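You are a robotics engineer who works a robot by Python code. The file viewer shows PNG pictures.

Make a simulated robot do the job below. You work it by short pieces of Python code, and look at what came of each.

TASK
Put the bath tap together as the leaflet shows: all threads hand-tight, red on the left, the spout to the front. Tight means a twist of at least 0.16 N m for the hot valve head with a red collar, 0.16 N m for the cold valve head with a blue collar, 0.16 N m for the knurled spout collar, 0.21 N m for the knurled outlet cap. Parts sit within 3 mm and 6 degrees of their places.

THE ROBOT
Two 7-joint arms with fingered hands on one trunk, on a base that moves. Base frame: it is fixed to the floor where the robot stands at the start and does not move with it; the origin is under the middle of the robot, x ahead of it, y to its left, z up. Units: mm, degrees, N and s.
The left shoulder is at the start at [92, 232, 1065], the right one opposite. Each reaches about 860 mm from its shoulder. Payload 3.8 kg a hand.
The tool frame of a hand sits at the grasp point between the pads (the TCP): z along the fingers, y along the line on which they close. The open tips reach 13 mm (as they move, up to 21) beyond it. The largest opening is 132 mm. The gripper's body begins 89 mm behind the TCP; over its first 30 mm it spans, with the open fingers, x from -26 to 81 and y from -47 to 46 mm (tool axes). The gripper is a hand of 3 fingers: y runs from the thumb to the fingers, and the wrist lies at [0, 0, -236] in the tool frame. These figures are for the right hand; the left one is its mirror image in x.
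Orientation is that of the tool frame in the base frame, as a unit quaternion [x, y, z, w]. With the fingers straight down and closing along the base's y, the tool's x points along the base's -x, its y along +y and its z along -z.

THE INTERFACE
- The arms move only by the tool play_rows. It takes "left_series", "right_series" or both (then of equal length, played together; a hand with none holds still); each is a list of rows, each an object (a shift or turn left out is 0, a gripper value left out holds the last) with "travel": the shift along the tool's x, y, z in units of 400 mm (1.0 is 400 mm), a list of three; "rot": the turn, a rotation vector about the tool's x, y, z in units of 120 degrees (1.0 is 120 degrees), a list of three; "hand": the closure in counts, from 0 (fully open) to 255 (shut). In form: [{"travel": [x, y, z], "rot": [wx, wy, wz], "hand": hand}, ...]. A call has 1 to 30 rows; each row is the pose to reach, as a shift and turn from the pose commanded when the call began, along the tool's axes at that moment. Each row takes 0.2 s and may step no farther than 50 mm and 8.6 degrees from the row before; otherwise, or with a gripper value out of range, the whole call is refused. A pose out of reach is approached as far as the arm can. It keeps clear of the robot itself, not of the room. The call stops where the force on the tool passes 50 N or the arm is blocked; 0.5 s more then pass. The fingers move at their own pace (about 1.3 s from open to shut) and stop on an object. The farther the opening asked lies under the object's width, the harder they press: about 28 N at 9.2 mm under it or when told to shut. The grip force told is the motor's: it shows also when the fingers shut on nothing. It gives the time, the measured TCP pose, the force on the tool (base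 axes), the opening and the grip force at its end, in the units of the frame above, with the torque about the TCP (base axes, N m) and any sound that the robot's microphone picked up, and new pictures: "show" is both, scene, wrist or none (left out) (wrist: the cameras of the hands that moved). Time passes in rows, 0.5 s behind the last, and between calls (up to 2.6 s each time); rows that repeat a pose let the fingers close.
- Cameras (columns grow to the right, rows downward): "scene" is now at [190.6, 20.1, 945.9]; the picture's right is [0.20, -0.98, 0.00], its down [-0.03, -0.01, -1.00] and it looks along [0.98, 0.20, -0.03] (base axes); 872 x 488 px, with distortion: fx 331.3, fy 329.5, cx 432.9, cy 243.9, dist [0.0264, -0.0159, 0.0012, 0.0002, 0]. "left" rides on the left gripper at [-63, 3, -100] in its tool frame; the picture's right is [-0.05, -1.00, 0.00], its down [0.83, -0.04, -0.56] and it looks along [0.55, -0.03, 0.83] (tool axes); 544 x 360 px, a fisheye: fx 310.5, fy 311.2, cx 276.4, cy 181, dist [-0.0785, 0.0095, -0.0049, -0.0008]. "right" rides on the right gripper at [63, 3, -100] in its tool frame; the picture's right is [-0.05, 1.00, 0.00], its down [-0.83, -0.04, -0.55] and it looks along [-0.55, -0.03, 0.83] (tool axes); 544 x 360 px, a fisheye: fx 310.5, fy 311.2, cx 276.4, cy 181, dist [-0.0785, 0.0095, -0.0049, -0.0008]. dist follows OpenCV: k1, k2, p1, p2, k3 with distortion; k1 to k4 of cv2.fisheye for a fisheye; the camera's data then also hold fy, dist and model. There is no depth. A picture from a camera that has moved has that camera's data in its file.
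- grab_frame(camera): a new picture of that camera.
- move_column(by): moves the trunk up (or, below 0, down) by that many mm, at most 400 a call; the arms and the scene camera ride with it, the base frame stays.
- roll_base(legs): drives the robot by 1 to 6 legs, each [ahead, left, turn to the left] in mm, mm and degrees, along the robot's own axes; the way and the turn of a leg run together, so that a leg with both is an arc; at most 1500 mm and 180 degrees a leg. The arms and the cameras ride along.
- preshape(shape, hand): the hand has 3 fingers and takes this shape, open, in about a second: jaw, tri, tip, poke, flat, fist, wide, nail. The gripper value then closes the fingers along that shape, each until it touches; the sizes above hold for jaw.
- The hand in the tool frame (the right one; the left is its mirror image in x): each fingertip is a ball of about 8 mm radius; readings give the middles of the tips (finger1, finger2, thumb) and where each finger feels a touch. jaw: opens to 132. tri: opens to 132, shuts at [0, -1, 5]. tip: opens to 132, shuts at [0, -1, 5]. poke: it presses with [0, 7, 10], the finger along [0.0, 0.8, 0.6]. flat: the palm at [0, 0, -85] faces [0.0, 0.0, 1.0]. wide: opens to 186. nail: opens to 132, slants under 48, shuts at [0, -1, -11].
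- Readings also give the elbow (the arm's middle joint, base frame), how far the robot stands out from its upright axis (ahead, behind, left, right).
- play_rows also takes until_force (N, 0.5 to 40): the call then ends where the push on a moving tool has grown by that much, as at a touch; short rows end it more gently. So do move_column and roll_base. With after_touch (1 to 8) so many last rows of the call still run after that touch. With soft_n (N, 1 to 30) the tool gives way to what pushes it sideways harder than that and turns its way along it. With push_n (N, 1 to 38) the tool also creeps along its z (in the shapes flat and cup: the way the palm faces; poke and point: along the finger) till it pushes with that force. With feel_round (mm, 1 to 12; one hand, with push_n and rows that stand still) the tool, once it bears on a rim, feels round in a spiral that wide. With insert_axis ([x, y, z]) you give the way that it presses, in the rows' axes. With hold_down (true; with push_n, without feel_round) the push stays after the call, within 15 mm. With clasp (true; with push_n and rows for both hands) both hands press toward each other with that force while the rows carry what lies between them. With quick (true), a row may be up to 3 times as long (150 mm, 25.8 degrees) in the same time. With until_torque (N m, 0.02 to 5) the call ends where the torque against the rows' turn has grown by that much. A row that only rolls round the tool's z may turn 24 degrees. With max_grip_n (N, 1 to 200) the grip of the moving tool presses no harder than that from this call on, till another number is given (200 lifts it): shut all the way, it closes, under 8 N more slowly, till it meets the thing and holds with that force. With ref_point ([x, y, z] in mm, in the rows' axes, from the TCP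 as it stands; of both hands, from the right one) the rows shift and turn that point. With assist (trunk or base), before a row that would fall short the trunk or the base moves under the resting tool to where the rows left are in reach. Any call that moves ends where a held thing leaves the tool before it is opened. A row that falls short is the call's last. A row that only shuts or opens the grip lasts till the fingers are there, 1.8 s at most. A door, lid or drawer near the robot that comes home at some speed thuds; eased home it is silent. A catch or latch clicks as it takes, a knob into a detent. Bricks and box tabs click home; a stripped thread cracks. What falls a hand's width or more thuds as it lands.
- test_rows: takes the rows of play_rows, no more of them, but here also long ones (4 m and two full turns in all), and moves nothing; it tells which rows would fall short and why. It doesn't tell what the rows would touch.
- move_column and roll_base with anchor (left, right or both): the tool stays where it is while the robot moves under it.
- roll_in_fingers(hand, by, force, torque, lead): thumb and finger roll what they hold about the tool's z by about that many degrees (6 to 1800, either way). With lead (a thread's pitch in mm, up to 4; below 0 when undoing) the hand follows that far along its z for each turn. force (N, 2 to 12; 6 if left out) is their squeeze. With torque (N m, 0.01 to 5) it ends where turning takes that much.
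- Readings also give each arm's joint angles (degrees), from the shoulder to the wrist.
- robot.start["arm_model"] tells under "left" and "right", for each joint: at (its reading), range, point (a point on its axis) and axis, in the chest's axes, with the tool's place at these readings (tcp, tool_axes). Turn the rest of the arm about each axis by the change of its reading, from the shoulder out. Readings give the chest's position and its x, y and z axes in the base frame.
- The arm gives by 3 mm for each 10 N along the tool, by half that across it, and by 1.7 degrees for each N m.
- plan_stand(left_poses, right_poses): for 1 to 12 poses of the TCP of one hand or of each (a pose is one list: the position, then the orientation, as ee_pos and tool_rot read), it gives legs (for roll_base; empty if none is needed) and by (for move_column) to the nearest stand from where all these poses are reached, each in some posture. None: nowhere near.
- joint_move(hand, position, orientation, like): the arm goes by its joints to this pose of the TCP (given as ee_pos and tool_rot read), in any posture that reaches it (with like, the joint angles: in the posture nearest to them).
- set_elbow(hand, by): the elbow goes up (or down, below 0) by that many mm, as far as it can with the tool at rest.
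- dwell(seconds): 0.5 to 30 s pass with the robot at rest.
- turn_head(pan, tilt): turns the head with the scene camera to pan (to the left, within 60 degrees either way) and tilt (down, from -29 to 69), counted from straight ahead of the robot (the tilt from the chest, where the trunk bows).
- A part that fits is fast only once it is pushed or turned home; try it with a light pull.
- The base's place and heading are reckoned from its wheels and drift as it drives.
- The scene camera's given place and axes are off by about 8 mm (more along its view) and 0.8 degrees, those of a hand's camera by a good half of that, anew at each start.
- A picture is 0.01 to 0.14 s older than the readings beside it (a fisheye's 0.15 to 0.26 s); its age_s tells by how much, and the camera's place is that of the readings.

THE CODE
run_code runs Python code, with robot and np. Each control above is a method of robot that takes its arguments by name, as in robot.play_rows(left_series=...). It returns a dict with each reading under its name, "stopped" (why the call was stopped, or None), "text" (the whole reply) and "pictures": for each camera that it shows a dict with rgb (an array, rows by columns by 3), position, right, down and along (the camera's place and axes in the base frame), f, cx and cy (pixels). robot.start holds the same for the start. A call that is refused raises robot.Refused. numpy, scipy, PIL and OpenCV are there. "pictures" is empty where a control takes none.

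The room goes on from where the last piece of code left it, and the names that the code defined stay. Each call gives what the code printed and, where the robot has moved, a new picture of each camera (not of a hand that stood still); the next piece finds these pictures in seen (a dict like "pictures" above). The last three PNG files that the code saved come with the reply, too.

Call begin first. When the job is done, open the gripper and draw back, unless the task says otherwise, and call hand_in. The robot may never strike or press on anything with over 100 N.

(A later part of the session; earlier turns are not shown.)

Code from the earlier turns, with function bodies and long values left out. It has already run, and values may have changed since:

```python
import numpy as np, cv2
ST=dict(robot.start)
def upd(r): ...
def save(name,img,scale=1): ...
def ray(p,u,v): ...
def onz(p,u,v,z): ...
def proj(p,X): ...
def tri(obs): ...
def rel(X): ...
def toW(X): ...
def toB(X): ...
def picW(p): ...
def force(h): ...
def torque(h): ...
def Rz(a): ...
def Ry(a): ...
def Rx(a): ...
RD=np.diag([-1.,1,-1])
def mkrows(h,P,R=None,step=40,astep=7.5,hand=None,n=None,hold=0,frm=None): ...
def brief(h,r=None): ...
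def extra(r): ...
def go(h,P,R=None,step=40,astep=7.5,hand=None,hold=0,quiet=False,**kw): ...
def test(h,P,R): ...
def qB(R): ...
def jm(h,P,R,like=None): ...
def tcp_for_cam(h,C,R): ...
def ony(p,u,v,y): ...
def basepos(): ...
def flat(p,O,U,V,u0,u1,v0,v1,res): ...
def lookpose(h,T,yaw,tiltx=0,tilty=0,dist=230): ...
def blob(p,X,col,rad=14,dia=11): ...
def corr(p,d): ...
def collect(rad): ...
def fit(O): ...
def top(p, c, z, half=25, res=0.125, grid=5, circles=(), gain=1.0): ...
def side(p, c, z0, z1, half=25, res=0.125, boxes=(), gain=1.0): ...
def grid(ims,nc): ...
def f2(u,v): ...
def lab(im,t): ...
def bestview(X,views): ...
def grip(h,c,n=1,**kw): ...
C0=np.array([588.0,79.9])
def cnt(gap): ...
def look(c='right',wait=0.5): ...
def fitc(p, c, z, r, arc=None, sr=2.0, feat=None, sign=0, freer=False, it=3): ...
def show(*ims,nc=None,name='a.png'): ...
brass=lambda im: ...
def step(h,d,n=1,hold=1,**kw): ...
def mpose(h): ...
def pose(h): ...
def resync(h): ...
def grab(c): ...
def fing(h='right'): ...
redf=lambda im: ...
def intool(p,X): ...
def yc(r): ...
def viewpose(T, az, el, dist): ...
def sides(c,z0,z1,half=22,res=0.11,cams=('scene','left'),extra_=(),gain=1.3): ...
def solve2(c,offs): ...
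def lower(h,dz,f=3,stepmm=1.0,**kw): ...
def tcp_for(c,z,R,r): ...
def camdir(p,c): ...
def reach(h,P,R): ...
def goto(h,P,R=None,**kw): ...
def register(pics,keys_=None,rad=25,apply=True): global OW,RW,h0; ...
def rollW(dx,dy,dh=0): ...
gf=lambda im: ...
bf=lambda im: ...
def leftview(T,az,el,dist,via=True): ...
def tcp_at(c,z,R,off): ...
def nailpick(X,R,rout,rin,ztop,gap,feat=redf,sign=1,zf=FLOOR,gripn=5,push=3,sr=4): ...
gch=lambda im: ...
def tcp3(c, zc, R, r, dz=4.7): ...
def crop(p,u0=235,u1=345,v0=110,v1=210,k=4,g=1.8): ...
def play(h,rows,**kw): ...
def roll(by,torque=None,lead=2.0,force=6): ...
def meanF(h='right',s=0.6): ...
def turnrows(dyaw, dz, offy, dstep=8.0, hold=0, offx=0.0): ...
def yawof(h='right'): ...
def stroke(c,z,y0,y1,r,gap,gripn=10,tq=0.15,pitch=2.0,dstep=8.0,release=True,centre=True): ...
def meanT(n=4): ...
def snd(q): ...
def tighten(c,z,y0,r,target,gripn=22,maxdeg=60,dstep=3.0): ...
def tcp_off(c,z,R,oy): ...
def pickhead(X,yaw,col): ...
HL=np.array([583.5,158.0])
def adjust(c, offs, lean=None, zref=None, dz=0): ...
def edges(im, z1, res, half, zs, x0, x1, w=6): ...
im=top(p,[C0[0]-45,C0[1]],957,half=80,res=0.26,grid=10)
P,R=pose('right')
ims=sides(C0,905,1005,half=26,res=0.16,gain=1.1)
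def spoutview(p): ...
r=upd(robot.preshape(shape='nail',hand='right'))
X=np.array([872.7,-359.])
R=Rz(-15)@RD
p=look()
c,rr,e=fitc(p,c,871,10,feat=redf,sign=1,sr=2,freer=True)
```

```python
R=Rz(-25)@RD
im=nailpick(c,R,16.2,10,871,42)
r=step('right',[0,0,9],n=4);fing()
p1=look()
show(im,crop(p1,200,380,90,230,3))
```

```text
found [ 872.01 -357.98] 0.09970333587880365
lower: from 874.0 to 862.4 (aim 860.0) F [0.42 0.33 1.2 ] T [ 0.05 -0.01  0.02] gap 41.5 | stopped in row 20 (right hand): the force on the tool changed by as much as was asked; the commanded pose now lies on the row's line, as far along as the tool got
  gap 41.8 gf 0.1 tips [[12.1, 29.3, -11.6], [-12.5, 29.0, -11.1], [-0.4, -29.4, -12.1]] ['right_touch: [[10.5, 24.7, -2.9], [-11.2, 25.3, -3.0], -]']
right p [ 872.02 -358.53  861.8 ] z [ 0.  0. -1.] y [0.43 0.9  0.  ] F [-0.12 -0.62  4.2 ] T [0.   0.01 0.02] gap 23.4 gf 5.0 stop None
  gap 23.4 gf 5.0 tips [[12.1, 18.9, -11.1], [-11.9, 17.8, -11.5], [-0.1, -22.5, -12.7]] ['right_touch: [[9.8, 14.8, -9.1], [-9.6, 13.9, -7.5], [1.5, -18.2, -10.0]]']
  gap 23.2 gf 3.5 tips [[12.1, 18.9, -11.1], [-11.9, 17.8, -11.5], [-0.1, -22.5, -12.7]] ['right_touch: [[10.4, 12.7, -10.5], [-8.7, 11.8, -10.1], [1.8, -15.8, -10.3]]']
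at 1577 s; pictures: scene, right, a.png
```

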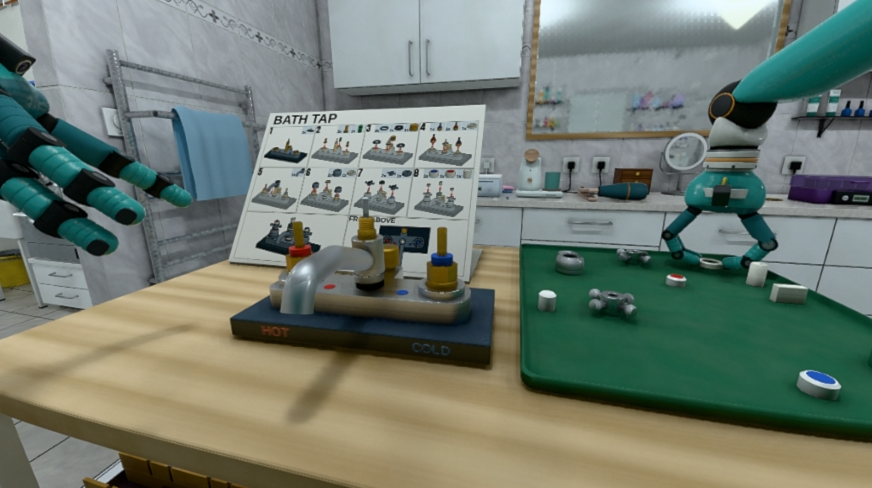

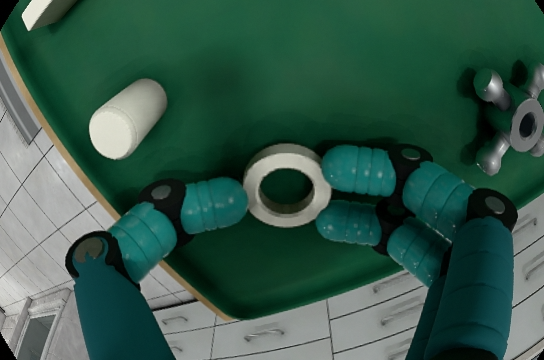

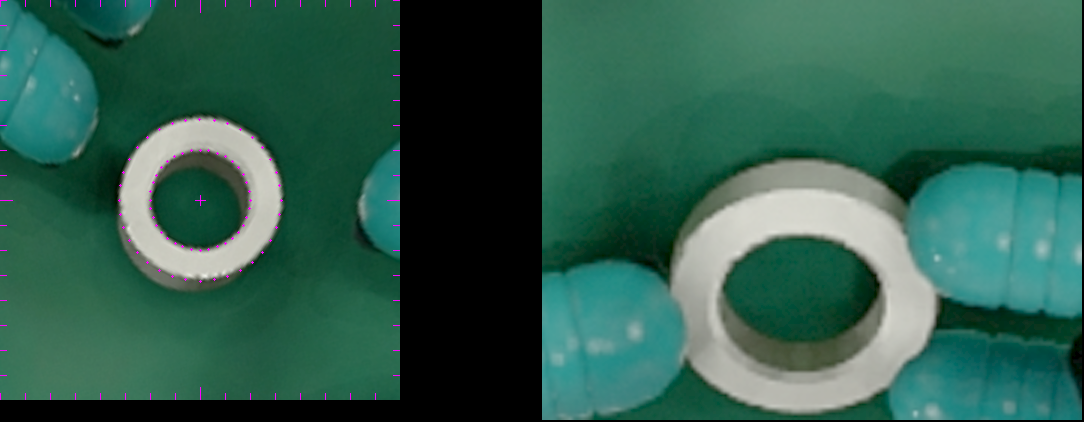

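```python
P,R=pose('right')
go('right',P+[0,0,70],step=8,quiet=True);fing()
go('right',[P[0],P[1],1025],step=10,quiet=True);fing()
assert ST['right_finger_gap']>20
assert reach('right',np.array([C0[0],C0[1],1025]),R)[0]
go('right',[C0[0],C0[1],1025],Rz(-33)@RD,step=14,quiet=True);fing()
goto('right',[586.8,81.2,1008],Rz(-33)@RD,step=4);fing()
p1=look()
ims=sides(C0,975,1030,half=28,res=0.13)
show(*ims,crop(p1,200,380,90,230,3))
```

```text
gap 23.2 gf 3.1 tips [[12.1, 18.9, -11.1], [-11.9, 17.8, -11.5], [-0.1, -22.5, -12.7]] ['right_touch: [[10.3, 12.8, -11.5], [-8.2, 11.8, -10.1], [1.3, -16.2, -9.8]]']
  gap 23.2 gf 3.3 tips [[12.1, 18.9, -11.1], [-11.9, 17.8, -11.5], [-0.1, -22.5, -12.7]] ['right_touch: [[9.8, 13.0, -11.1], [-7.9, 12.3, -9.4], [2.0, -15.9, -9.5]]']
  gap 22.7 gf 5.0 tips [[12.1, 18.9, -11.1], [-11.9, 17.8, -11.5], [-0.1, -22.5, -12.7]] ['right_touch: [[9.0, 12.9, -9.4], [-8.1, 12.4, -7.5], [2.0, -15.7, -10.5]]']
  gap 22.7 gf 5.1 tips [[12.1, 18.9, -11.1], [-11.9, 17.8, -11.5], [-0.1, -22.5, -12.7]] ['right_touch: [[8.6, 12.5, -8.9], [-8.3, 11.9, -7.0], [2.2, -16.2, -9.6]]']
at 1593 s; pictures: scene, right, a.png
```

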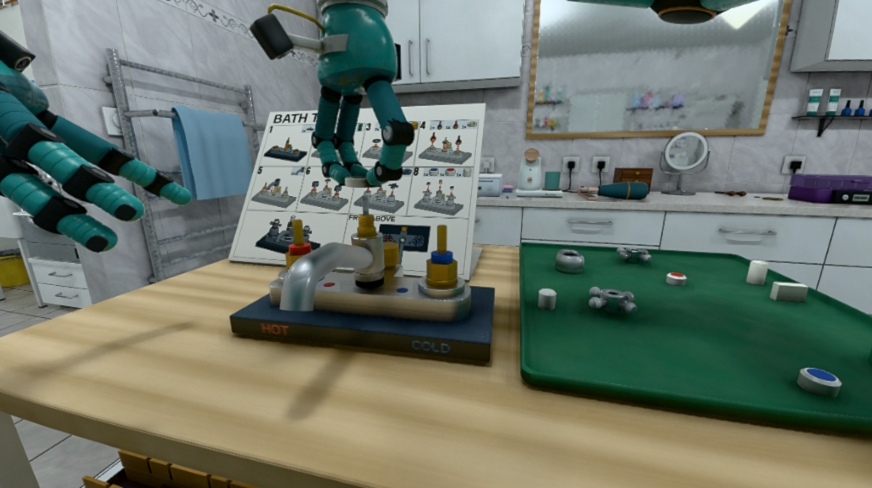

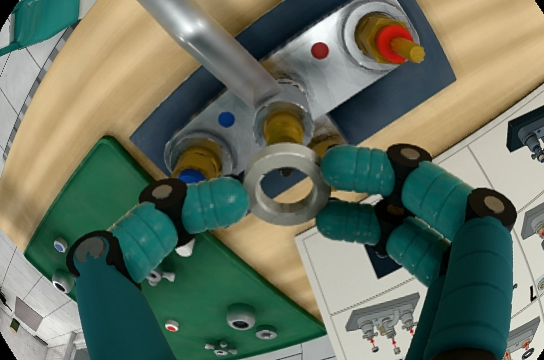

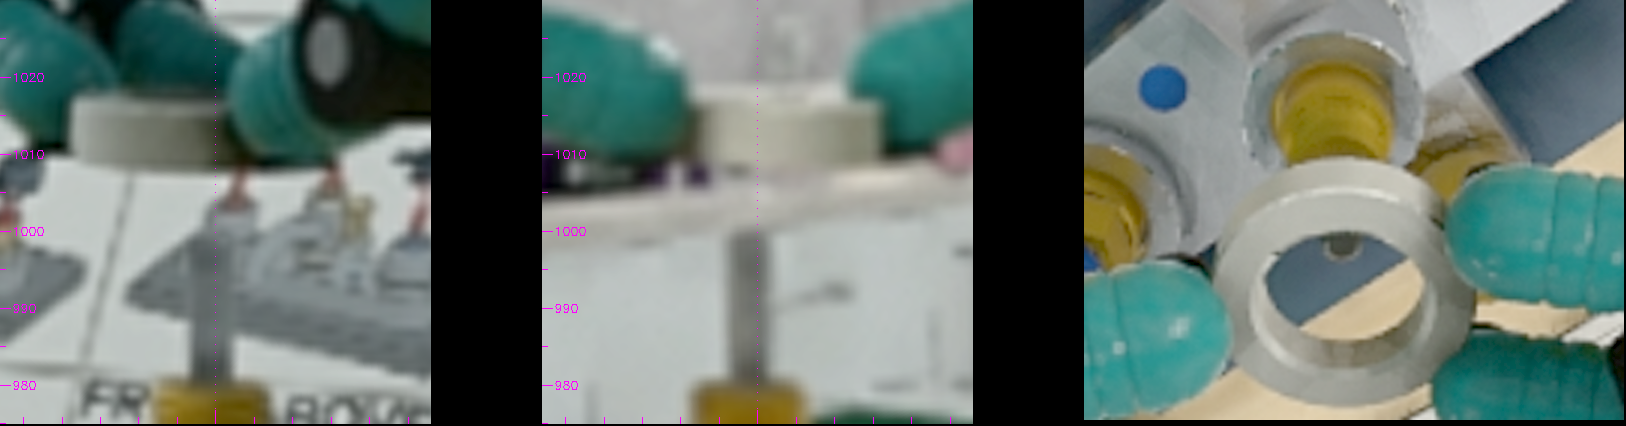

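```python
adjust(C0,{'scene':-2.0,'left':1.35})
P,R=pose('right')
go('right',P-[0,0,24],step=3,hold=1,quiet=True);fing()
ims=sides(C0,955,1010,half=28,res=0.12)
p1=grab('right')
show(*ims,crop(p1,200,380,90,230,3))
```

```text
shift [ 2.53 -0.99]
  gap 22.7 gf 5.5 tips [[12.1, 18.9, -11.1], [-11.9, 17.8, -11.5], [-0.1, -22.5, -12.7]] ['right_touch: [[9.1, 13.1, -9.3], [-7.7, 11.7, -6.5], [2.2, -16.1, -10.0]]']
at 1596 s; pictures: scene, right, a.png
```

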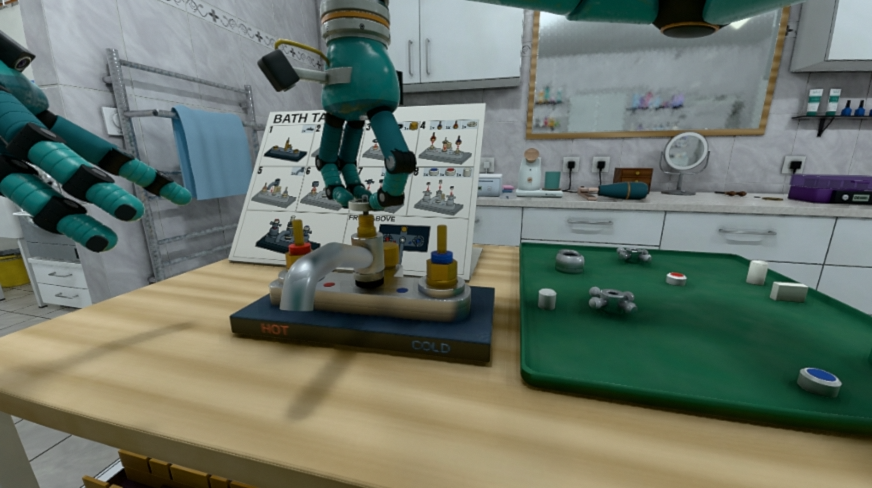

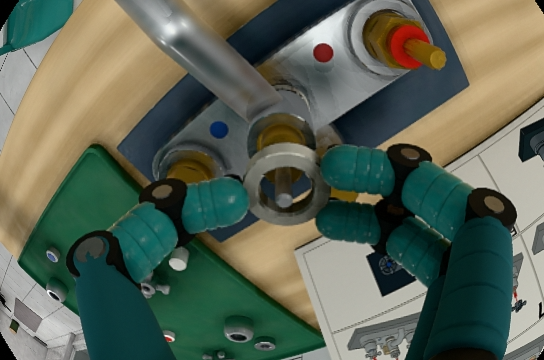

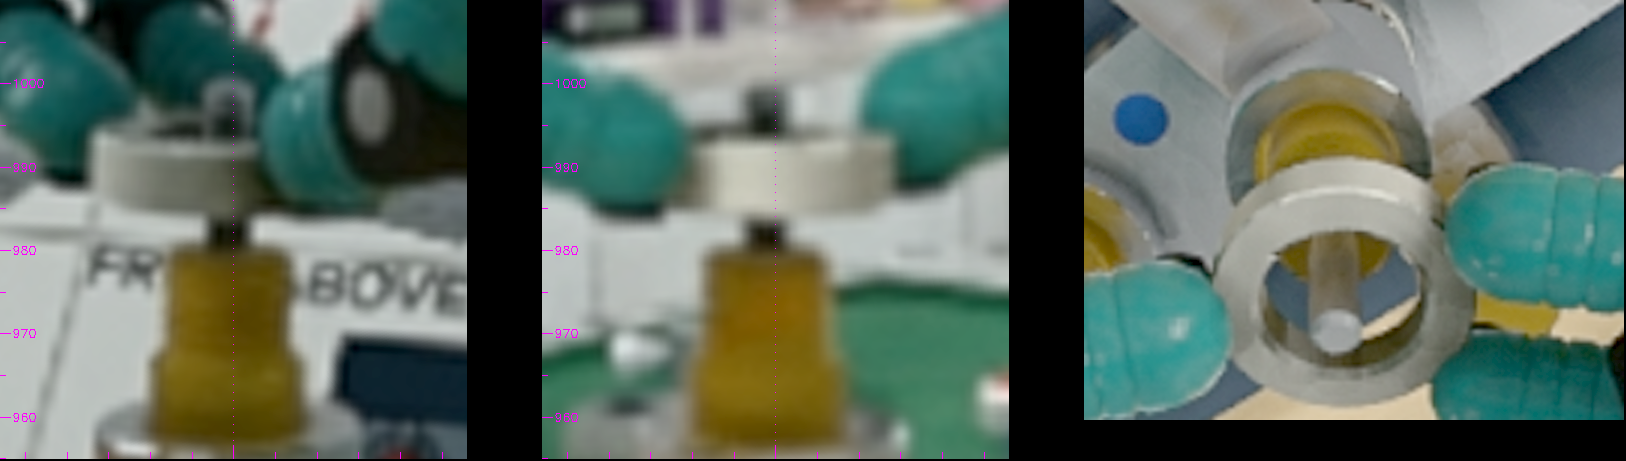

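```python
r=lower('right',12,f=2.5,stepmm=1.0);fing()
ims=sides(C0,950,1005,half=28,res=0.12)
p1=grab('right')
show(*ims,crop(p1,200,380,90,230,3))
```

```text
lower: from 983.9 to 972.1 (aim 971.9) F [-0.21  0.24 -0.3 ] T [ 0.02  0.01 -0.02] gap 22.7 | None
  gap 22.7 gf 4.3 tips [[12.1, 18.9, -11.1], [-11.9, 17.8, -11.5], [-0.1, -22.5, -12.7]] ['right_touch: [[9.3, 13.4, -9.3], [-8.1, 11.9, -7.4], [1.8, -15.5, -10.4]]']
at 1599 s; pictures: scene, right, a.png
```

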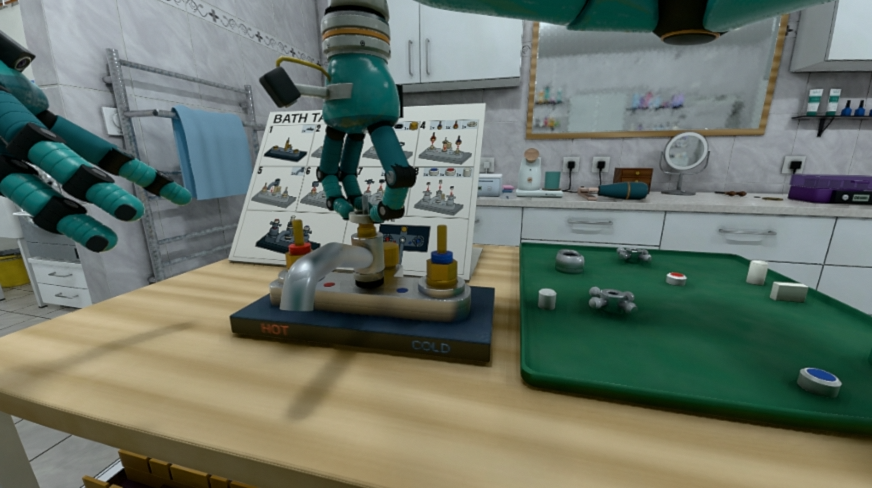

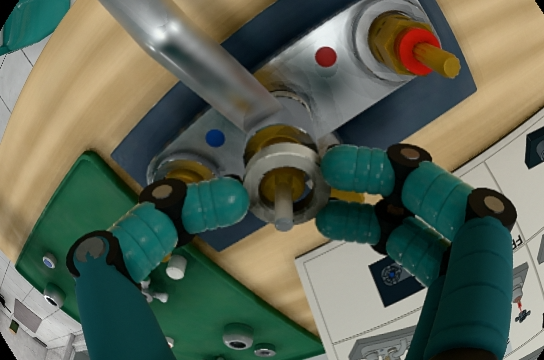

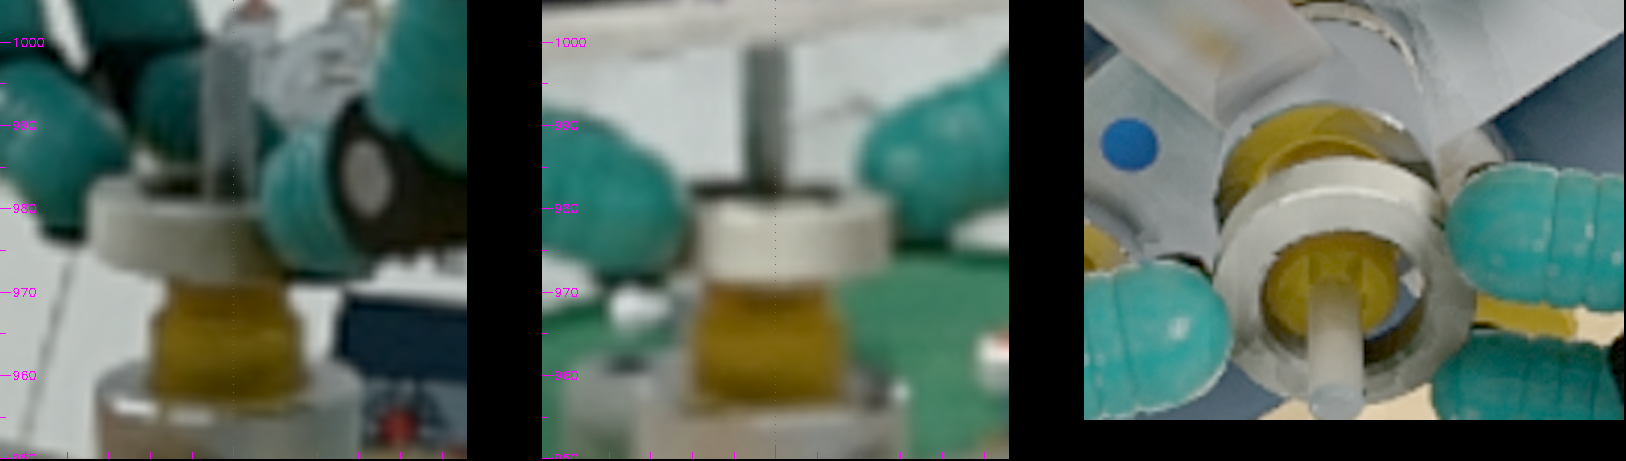

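```python
adjust(C0,{'scene':-0.45,'left':-1.2},dz=-1)
ims=sides(C0,950,1005,half=28,res=0.12)
p1=grab('right')
show(*ims,crop(p1,200,380,90,230,3))
```

```text
shift [-0.82 -0.9 ]
at 1600 s; pictures: scene, a.png
```

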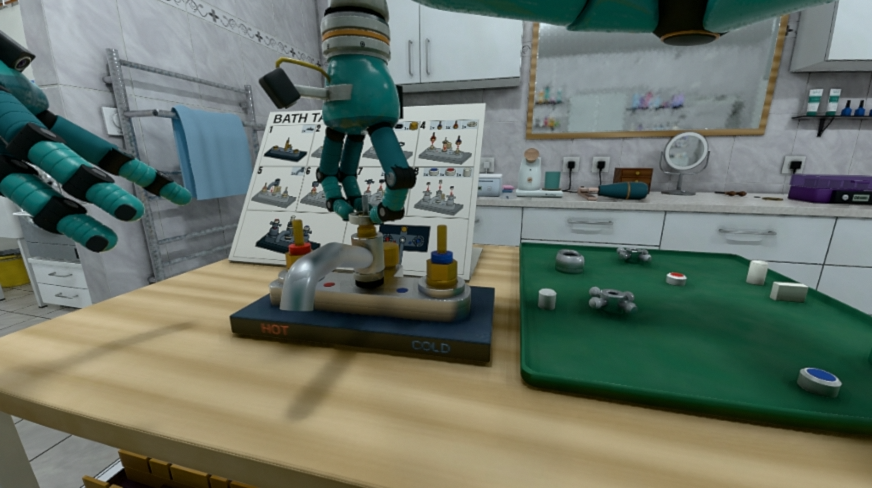

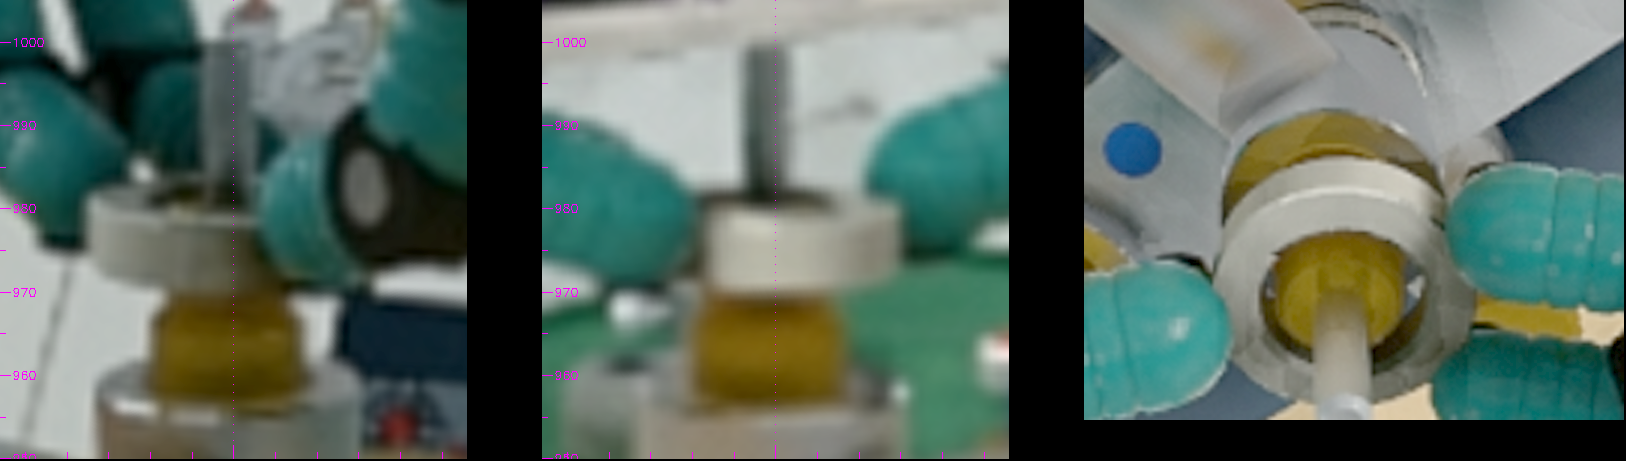

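```python
adjust(C0,{'scene':-0.3,'left':0})
r=lower('right',13,f=2.5,stepmm=0.6);fing()
ims=sides(C0,945,1000,half=28,res=0.12)
p1=grab('right')
show(*ims,crop(p1,200,380,90,230,3))
```

```text
shift [ 0.19 -0.24]
lower: from 971.3 to 959.9 (aim 958.3) F [-0.65  2.68  0.4 ] T [-0.03  0.01 -0.02] gap 22.5 | stopped in row 22 (right hand): the force on the tool changed by as much as was asked; the commanded pose now lies on the row's line, as far along as the tool got
  gap 22.5 gf 4.8 tips [[12.1, 18.9, -11.1], [-11.8, 17.3, -11.4], [-0.1, -22.5, -12.7]] ['right_touch: [[9.0, 14.4, -8.8], [-8.2, 11.5, -7.9], [2.1, -16.1, -10.4]]']
at 1606 s; pictures: scene, right, a.png
```

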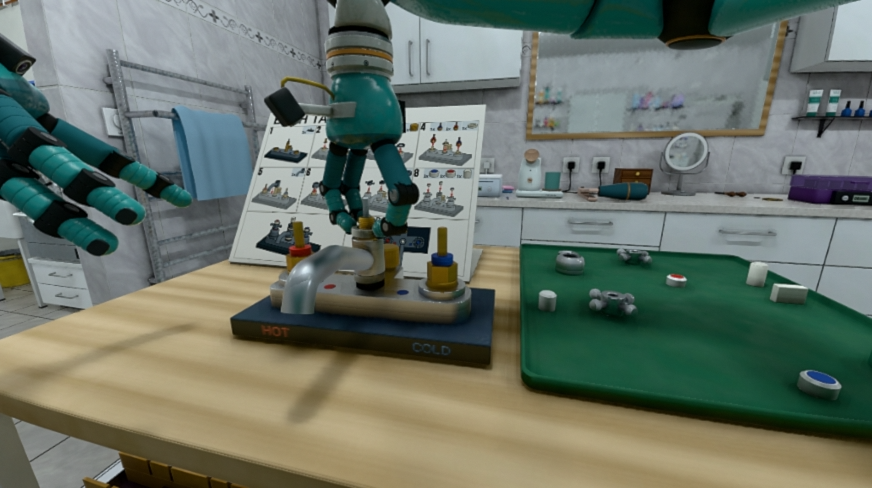

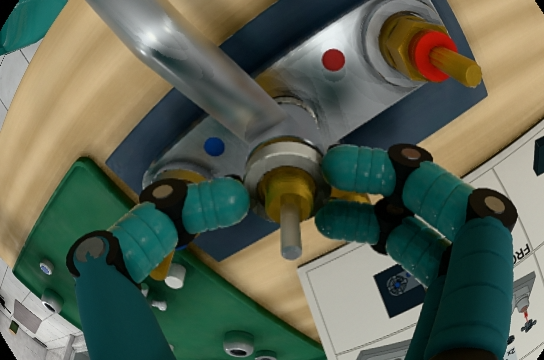

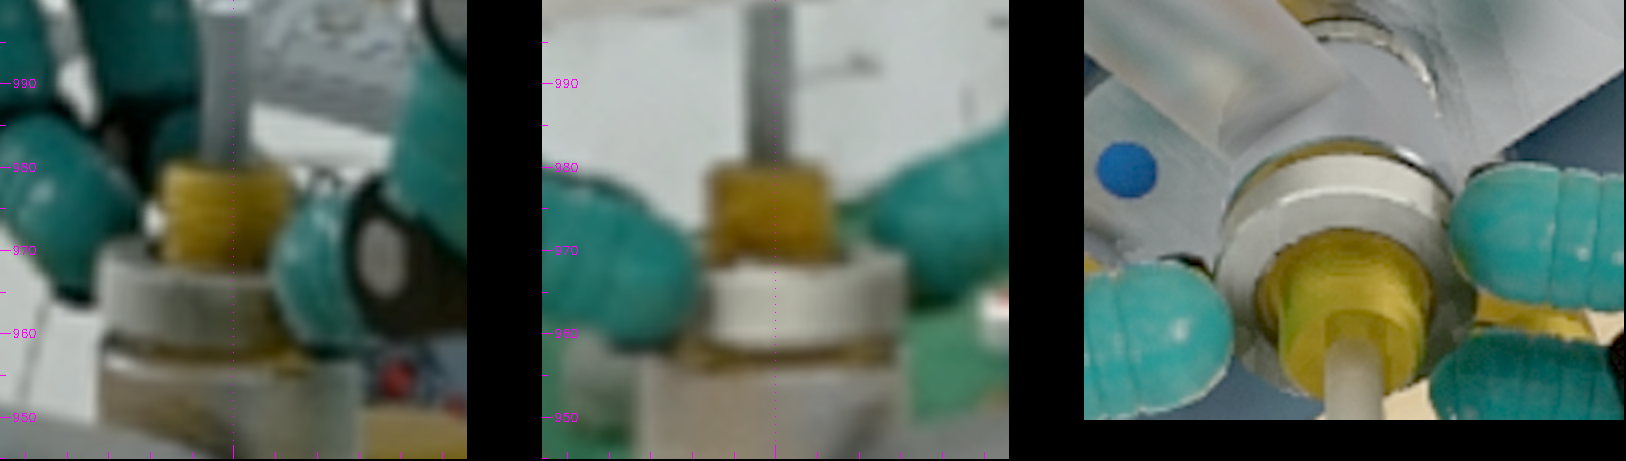

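```python
r=grip('right',cnt(37),2);fing()
resync('right');P,R=pose('right')
r=go('right',[P[0],P[1],1030],step=8,until_force=5,quiet=True)
ims=sides(C0,940,1005,half=28,res=0.12)
show(*ims)
```

```text
gap 35.3 gf 0.1 tips [[12.1, 26.7, -10.2], [-12.2, 26.1, -10.9], [-1.4, -27.4, -11.7]] []
at 1611 s; pictures: scene, right, a.png
```

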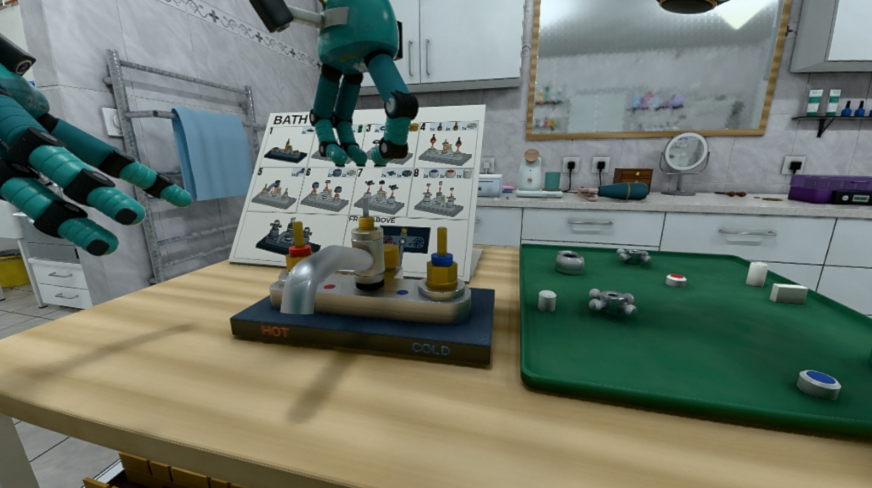

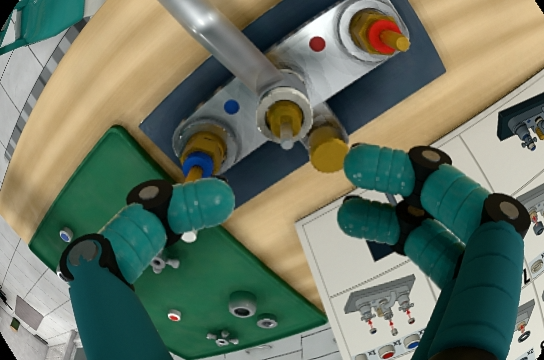

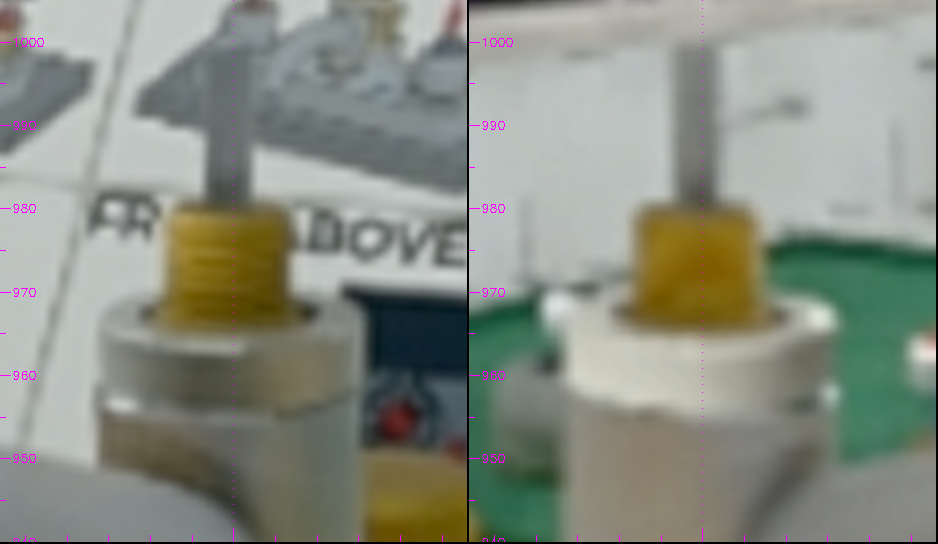

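```python
goto('right',[660,-100,1050],Rz(-33)@RD,step=30)
r=upd(robot.preshape(shape='tip',hand='right'));resync('right')
grip('right',cnt(60),1,max_grip_n=10)
leftview([HL[0],HL[1],950],130,12,275)
X=np.array([816,-150.]);R=Rz(-45)@RD
goto('right',[X[0],X[1],960],R,step=30)
goto('right',[X[0],X[1],925],R,step=12)
p=look();ps=grab('scene')
for z in (887,889,891):
    print(z,fitc(p,X,z,11.5,sr=4,freer=True))
show(top(p,X,889,half=40,res=0.15,circles=(20,11.5),gain=1.2),side(ps,X,855,905,half=35,res=0.12))
```

```text
887 (array([ 815.15, -151.68]), np.float64(11.885438484467475), 0.05182253507307155)
889 (array([ 814.5 , -150.98]), np.float64(11.709426464825055), 0.05140408547236622)
891 (array([ 813.84, -150.27]), np.float64(11.537603026217074), 0.05090507027425217)
at 1629 s; pictures: scene, right, left, a.png
```

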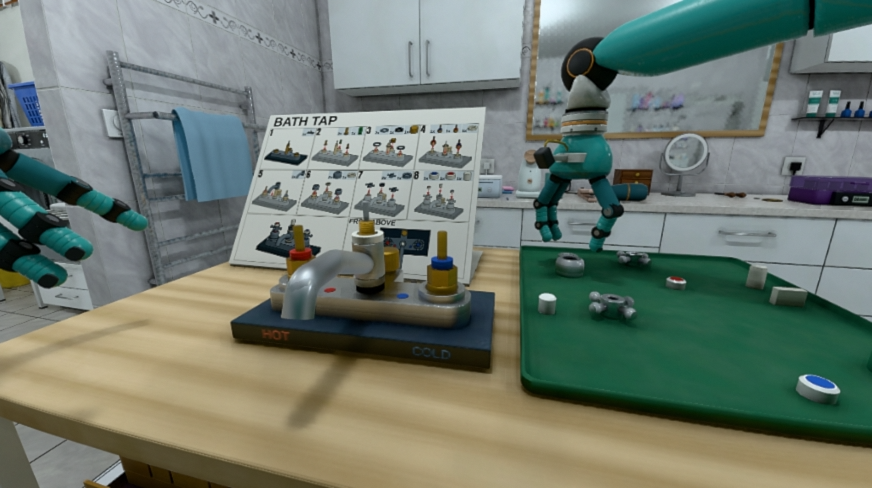

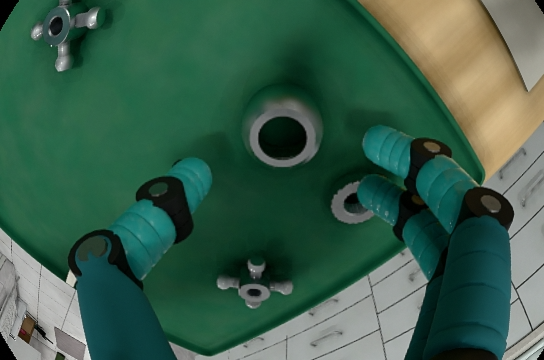

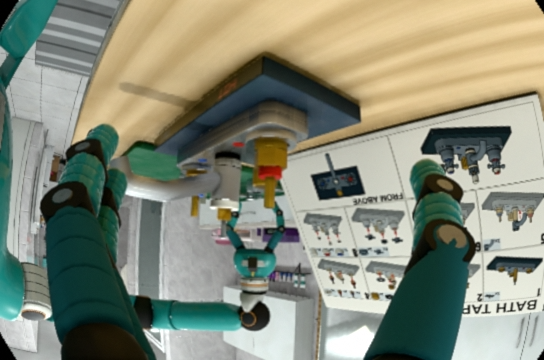

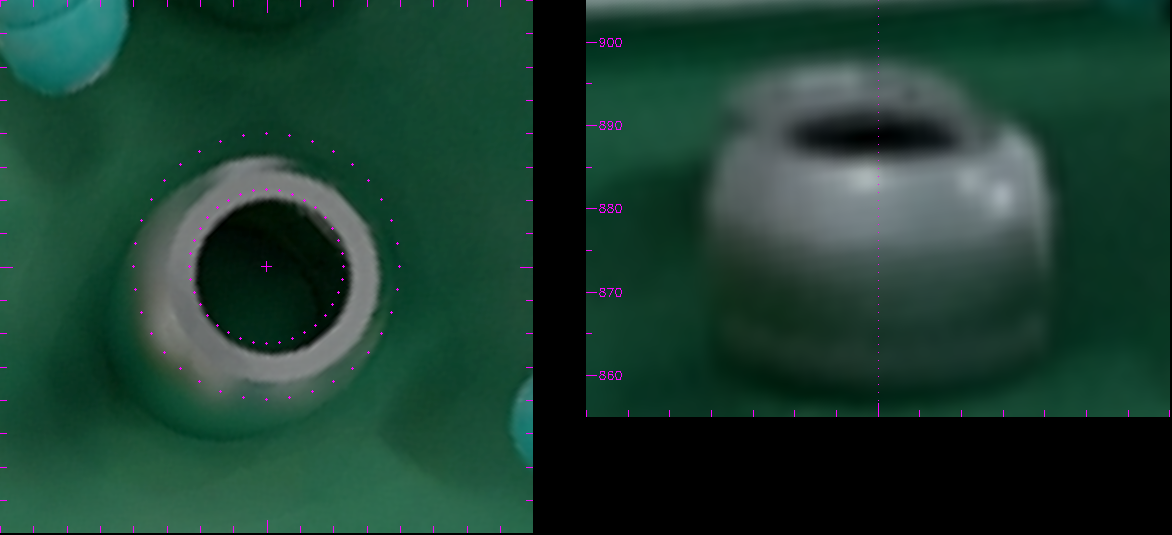

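```python
def pickshroud(c,R):
    grip('right',cnt(54))
    goto('right',tcp_for(c,905,R,20),R,step=8)
    p=look();c,rr,e=fitc(p,c,889,11.7,sr=3);print('shroud',c,e)
    im=top(p,c,889,half=35,res=0.15,circles=(20,11.7),gain=1.2)
    assert e<0.25
    goto('right',tcp_for(c,888,R,20),R,step=5)
    r=lower('right',7.6,f=3,stepmm=1)
    grip('right',cnt(42));r=grip('right',255,3,max_grip_n=10);fing()
    step('right',[0,0,8],n=3);go('right',pose('right')[0]+[0,0,40],step=10,quiet=True);fing();print(meanF())
    p1=look();cc,rr,e=fitc(p1,p1['tcp'],p1['tcp'][2]+8.7,11.7,sr=4,freer=True);print('in tool',intool(p1,[cc[0],cc[1],p1['tcp'][2]+8.7]),rr,e)
    return im,crop(p1,200,380,90,240,3,1.3),intool(p1,[cc[0],cc[1],p1['tcp'][2]+8.7])
a,b,offS=pickshroud(np.array([814.5,-151]),Rz(-50)@RD)
show(a,b)
```

```text
shroud [ 814.31 -151.01] 0.062168906512675426
lower: from 887.7 to 880.2 (aim 880.1) F [ 0.01 -0.58  0.  ] T [-0.   -0.01  0.  ] gap 54.0 | None
  gap 33.1 gf 10.1 tips [[12.4, 24.6, 5.2], [-11.6, 23.0, 4.3], [-0.2, -25.2, 4.0]] ['right_touch: [[9.7, 18.8, 5.9], [-9.2, 18.6, 4.7], [2.6, -19.4, 4.3]]']
  gap 33.0 gf 10.1 tips [[12.4, 24.6, 5.2], [-11.6, 23.0, 4.3], [-0.2, -25.2, 4.0]] ['right_touch: [[10.2, 19.1, 5.0], [-8.6, 17.7, 5.7], [2.2, -19.1, 3.1]]']
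[ 0.18 -0.03 -0.37]
in tool [-0.65  0.95 -8.7 ] 11.81864740115063 0.05439569938329816
at 1642 s; pictures: scene, right, a.png
```

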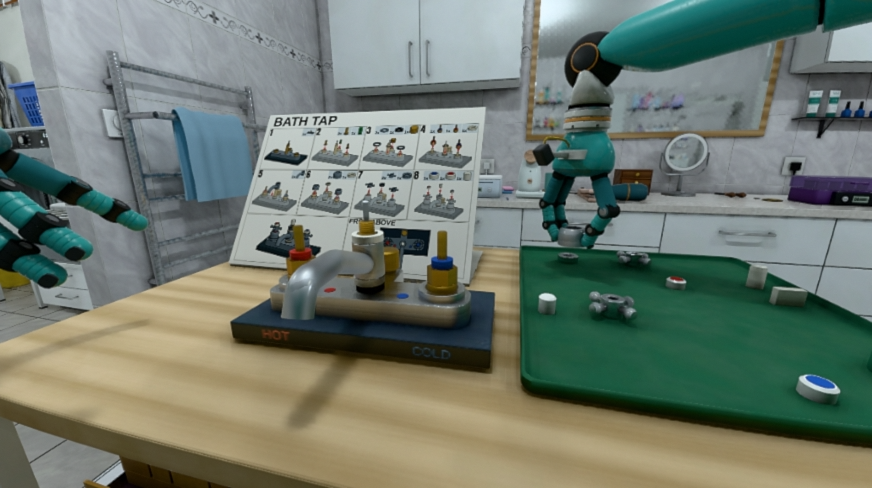

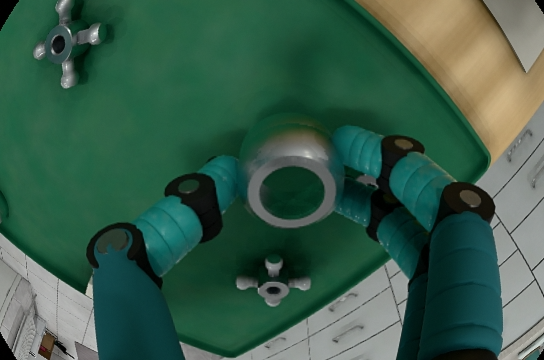

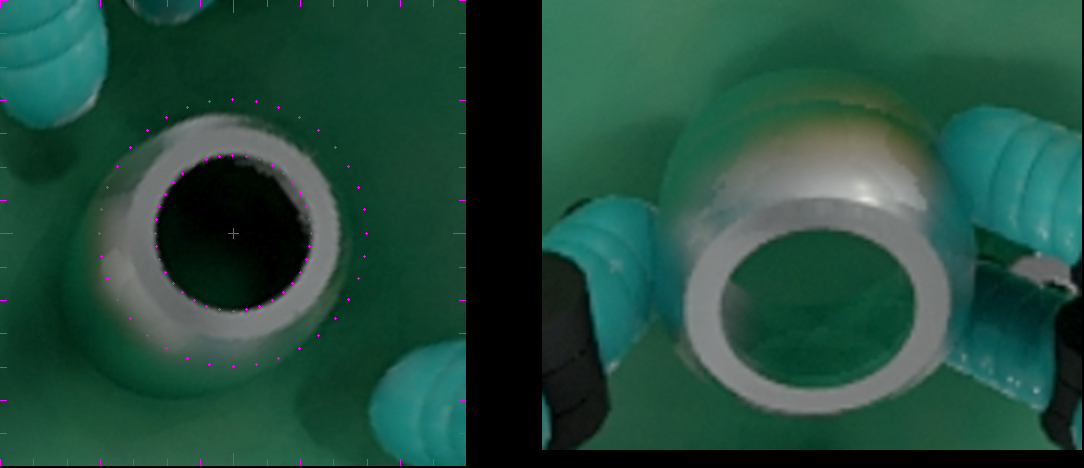

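```python
P,R=pose('right')
goto('right',[P[0]-60,P[1],1035],R,step=20)
R=Rz(-60)@RD
goto('right',tcp_at(HL,1035,R,offS),R,step=28)
goto('right',tcp_at(HL,996,R,offS),R,step=8);fing()
ims=sides(HL,935,1015,half=30,res=0.14)
p1=grab('right')
show(*ims,crop(p1,200,380,90,240,3,1.3))
```

```text
gap 32.7 gf 9.7 tips [[12.4, 24.6, 5.2], [-11.6, 23.0, 4.3], [-0.2, -25.2, 4.0]] ['right_touch: [[10.0, 18.7, 4.8], [-9.4, 17.7, 4.5], [0.5, -19.3, 4.4]]']
at 1652 s; pictures: scene, right, a.png
```

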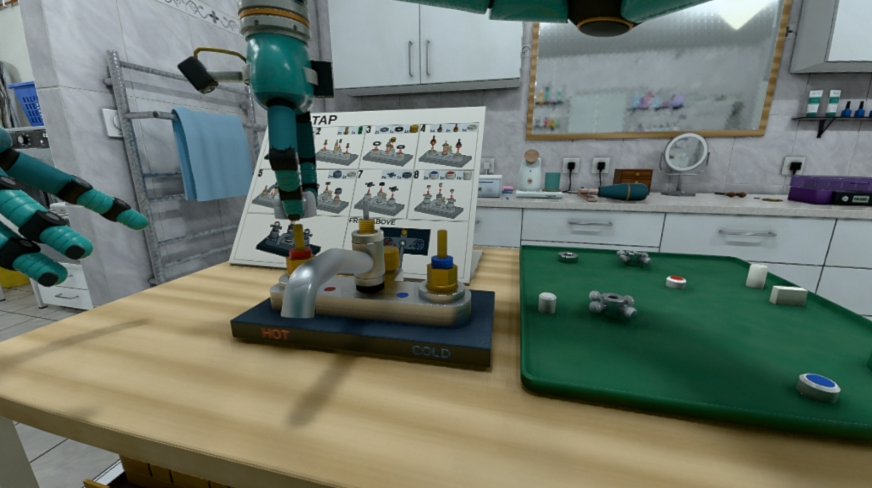

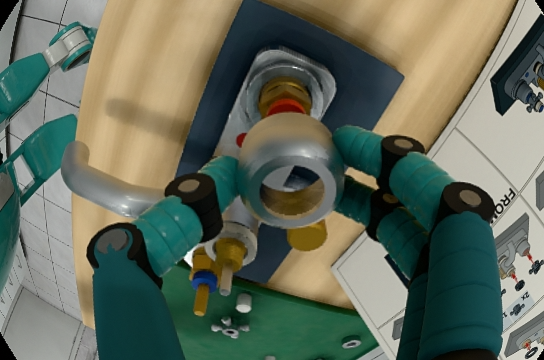

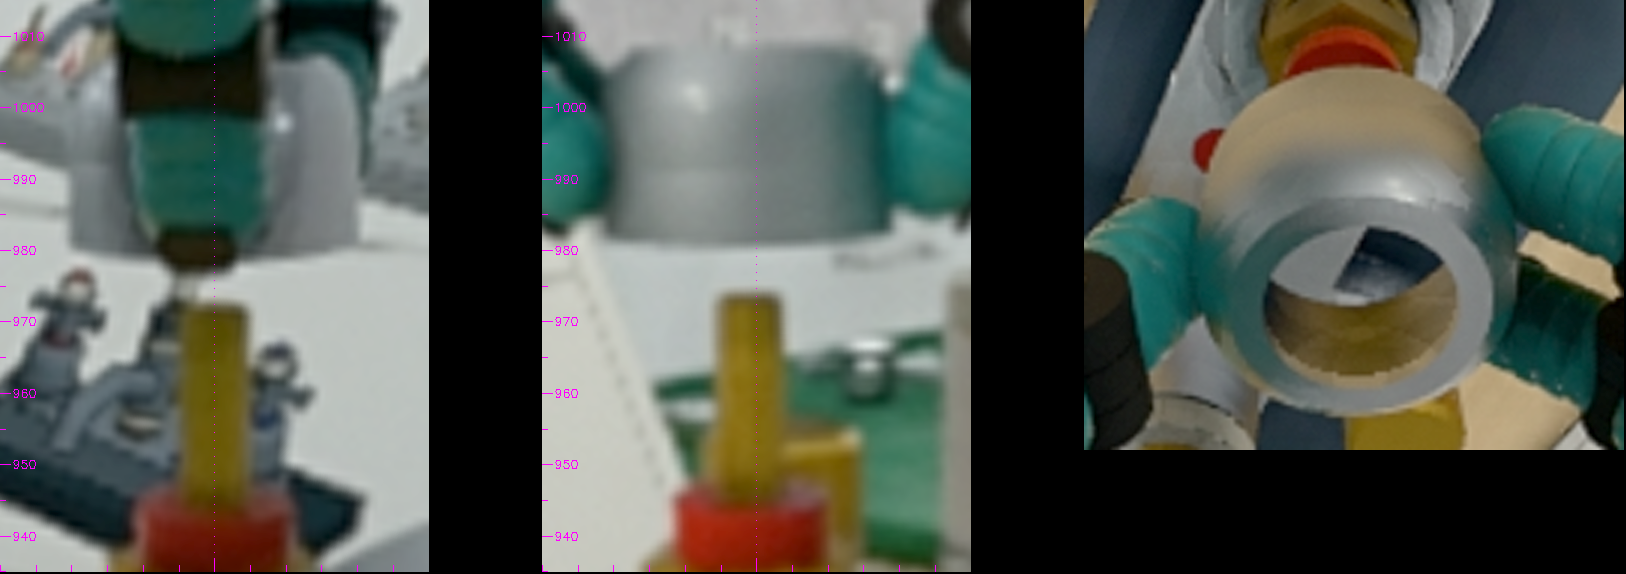

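```python
r=lower('right',38,f=3,stepmm=2);fing()
ims=sides(HL,905,985,half=30,res=0.14)
p1=grab('right')
show(*ims,crop(p1,200,380,90,240,3,1.3))
```

```text
lower: from 996.2 to 957.8 (aim 958.2) F [ 0.34  0.38 -0.6 ] T [0.   0.   0.01] gap 33.3 | None
  gap 33.3 gf 10.0 tips [[12.4, 24.6, 5.2], [-12.3, 23.0, 4.0], [-0.2, -25.2, 4.0]] ['right_touch: [[10.5, 18.9, 5.2], [-8.9, 18.1, 4.5], [1.0, -18.9, 3.6]]']
at 1657 s; pictures: scene, right, a.png
```

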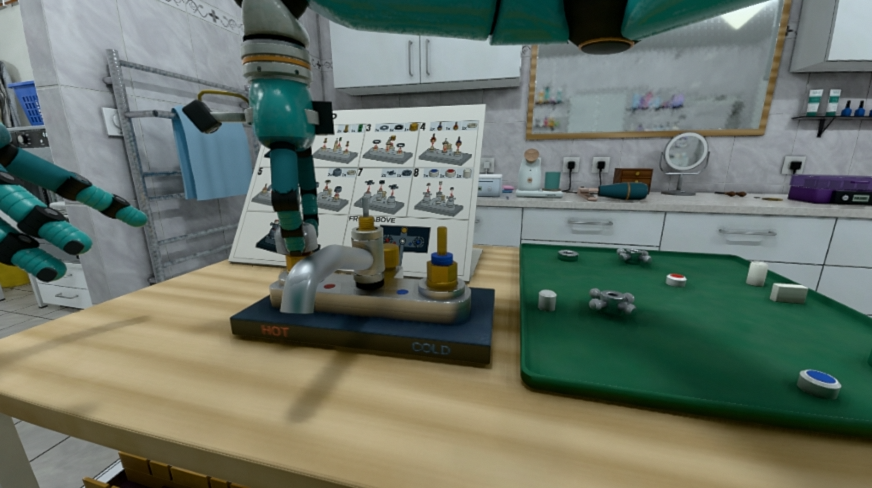

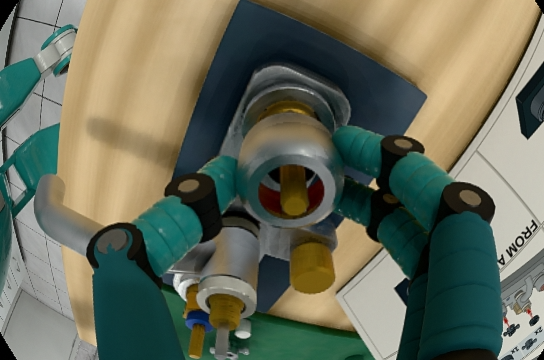

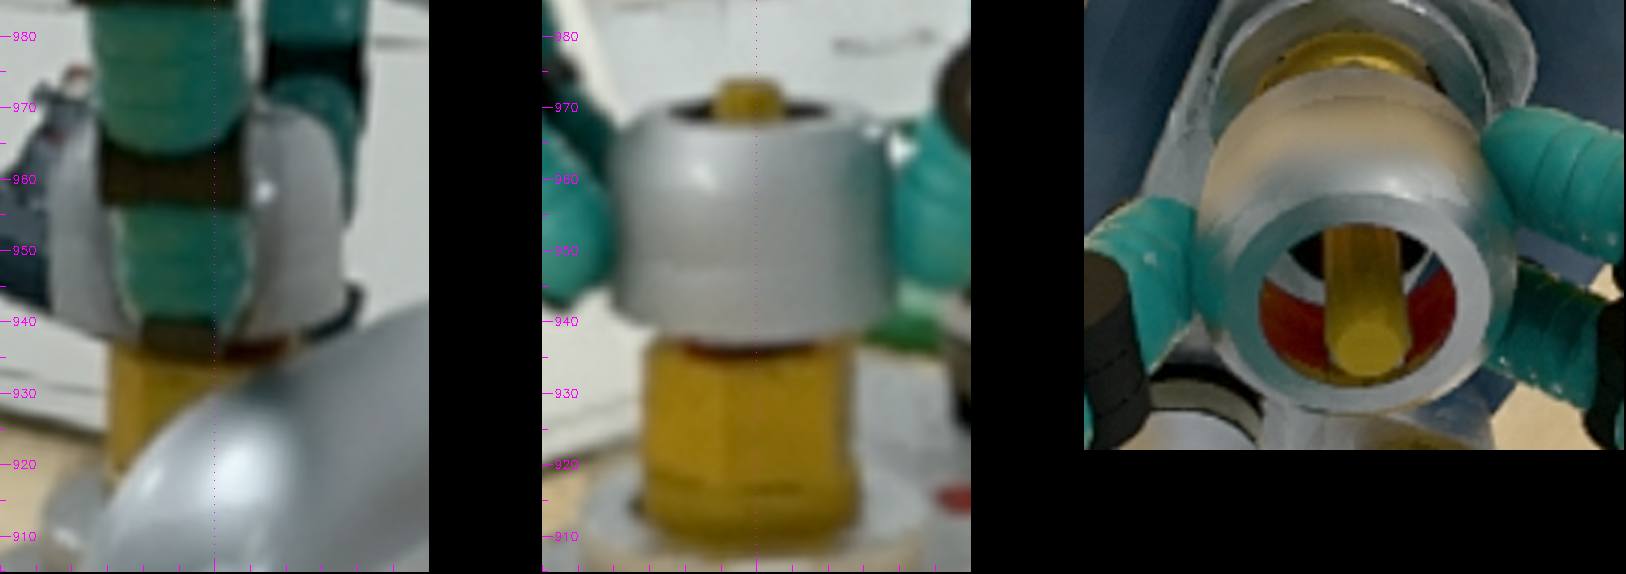

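```python
print(pose('right')[0],mpose('right')[0],tcp_at(HL,958,R,offS))
resync('right')
adjust(HL,{'scene':-2.6,'left':0.5})
ims=sides(HL,905,985,half=30,res=0.14)
p1=grab('right')
show(*ims,crop(p1,200,380,90,240,3,1.3))
```

```text
[581.9  158.11 957.82] [581.08 158.86 956.6 ] [582.35 158.08 958.  ]
shift [ 2.11 -1.67]
at 1658 s; pictures: scene, a.png
```

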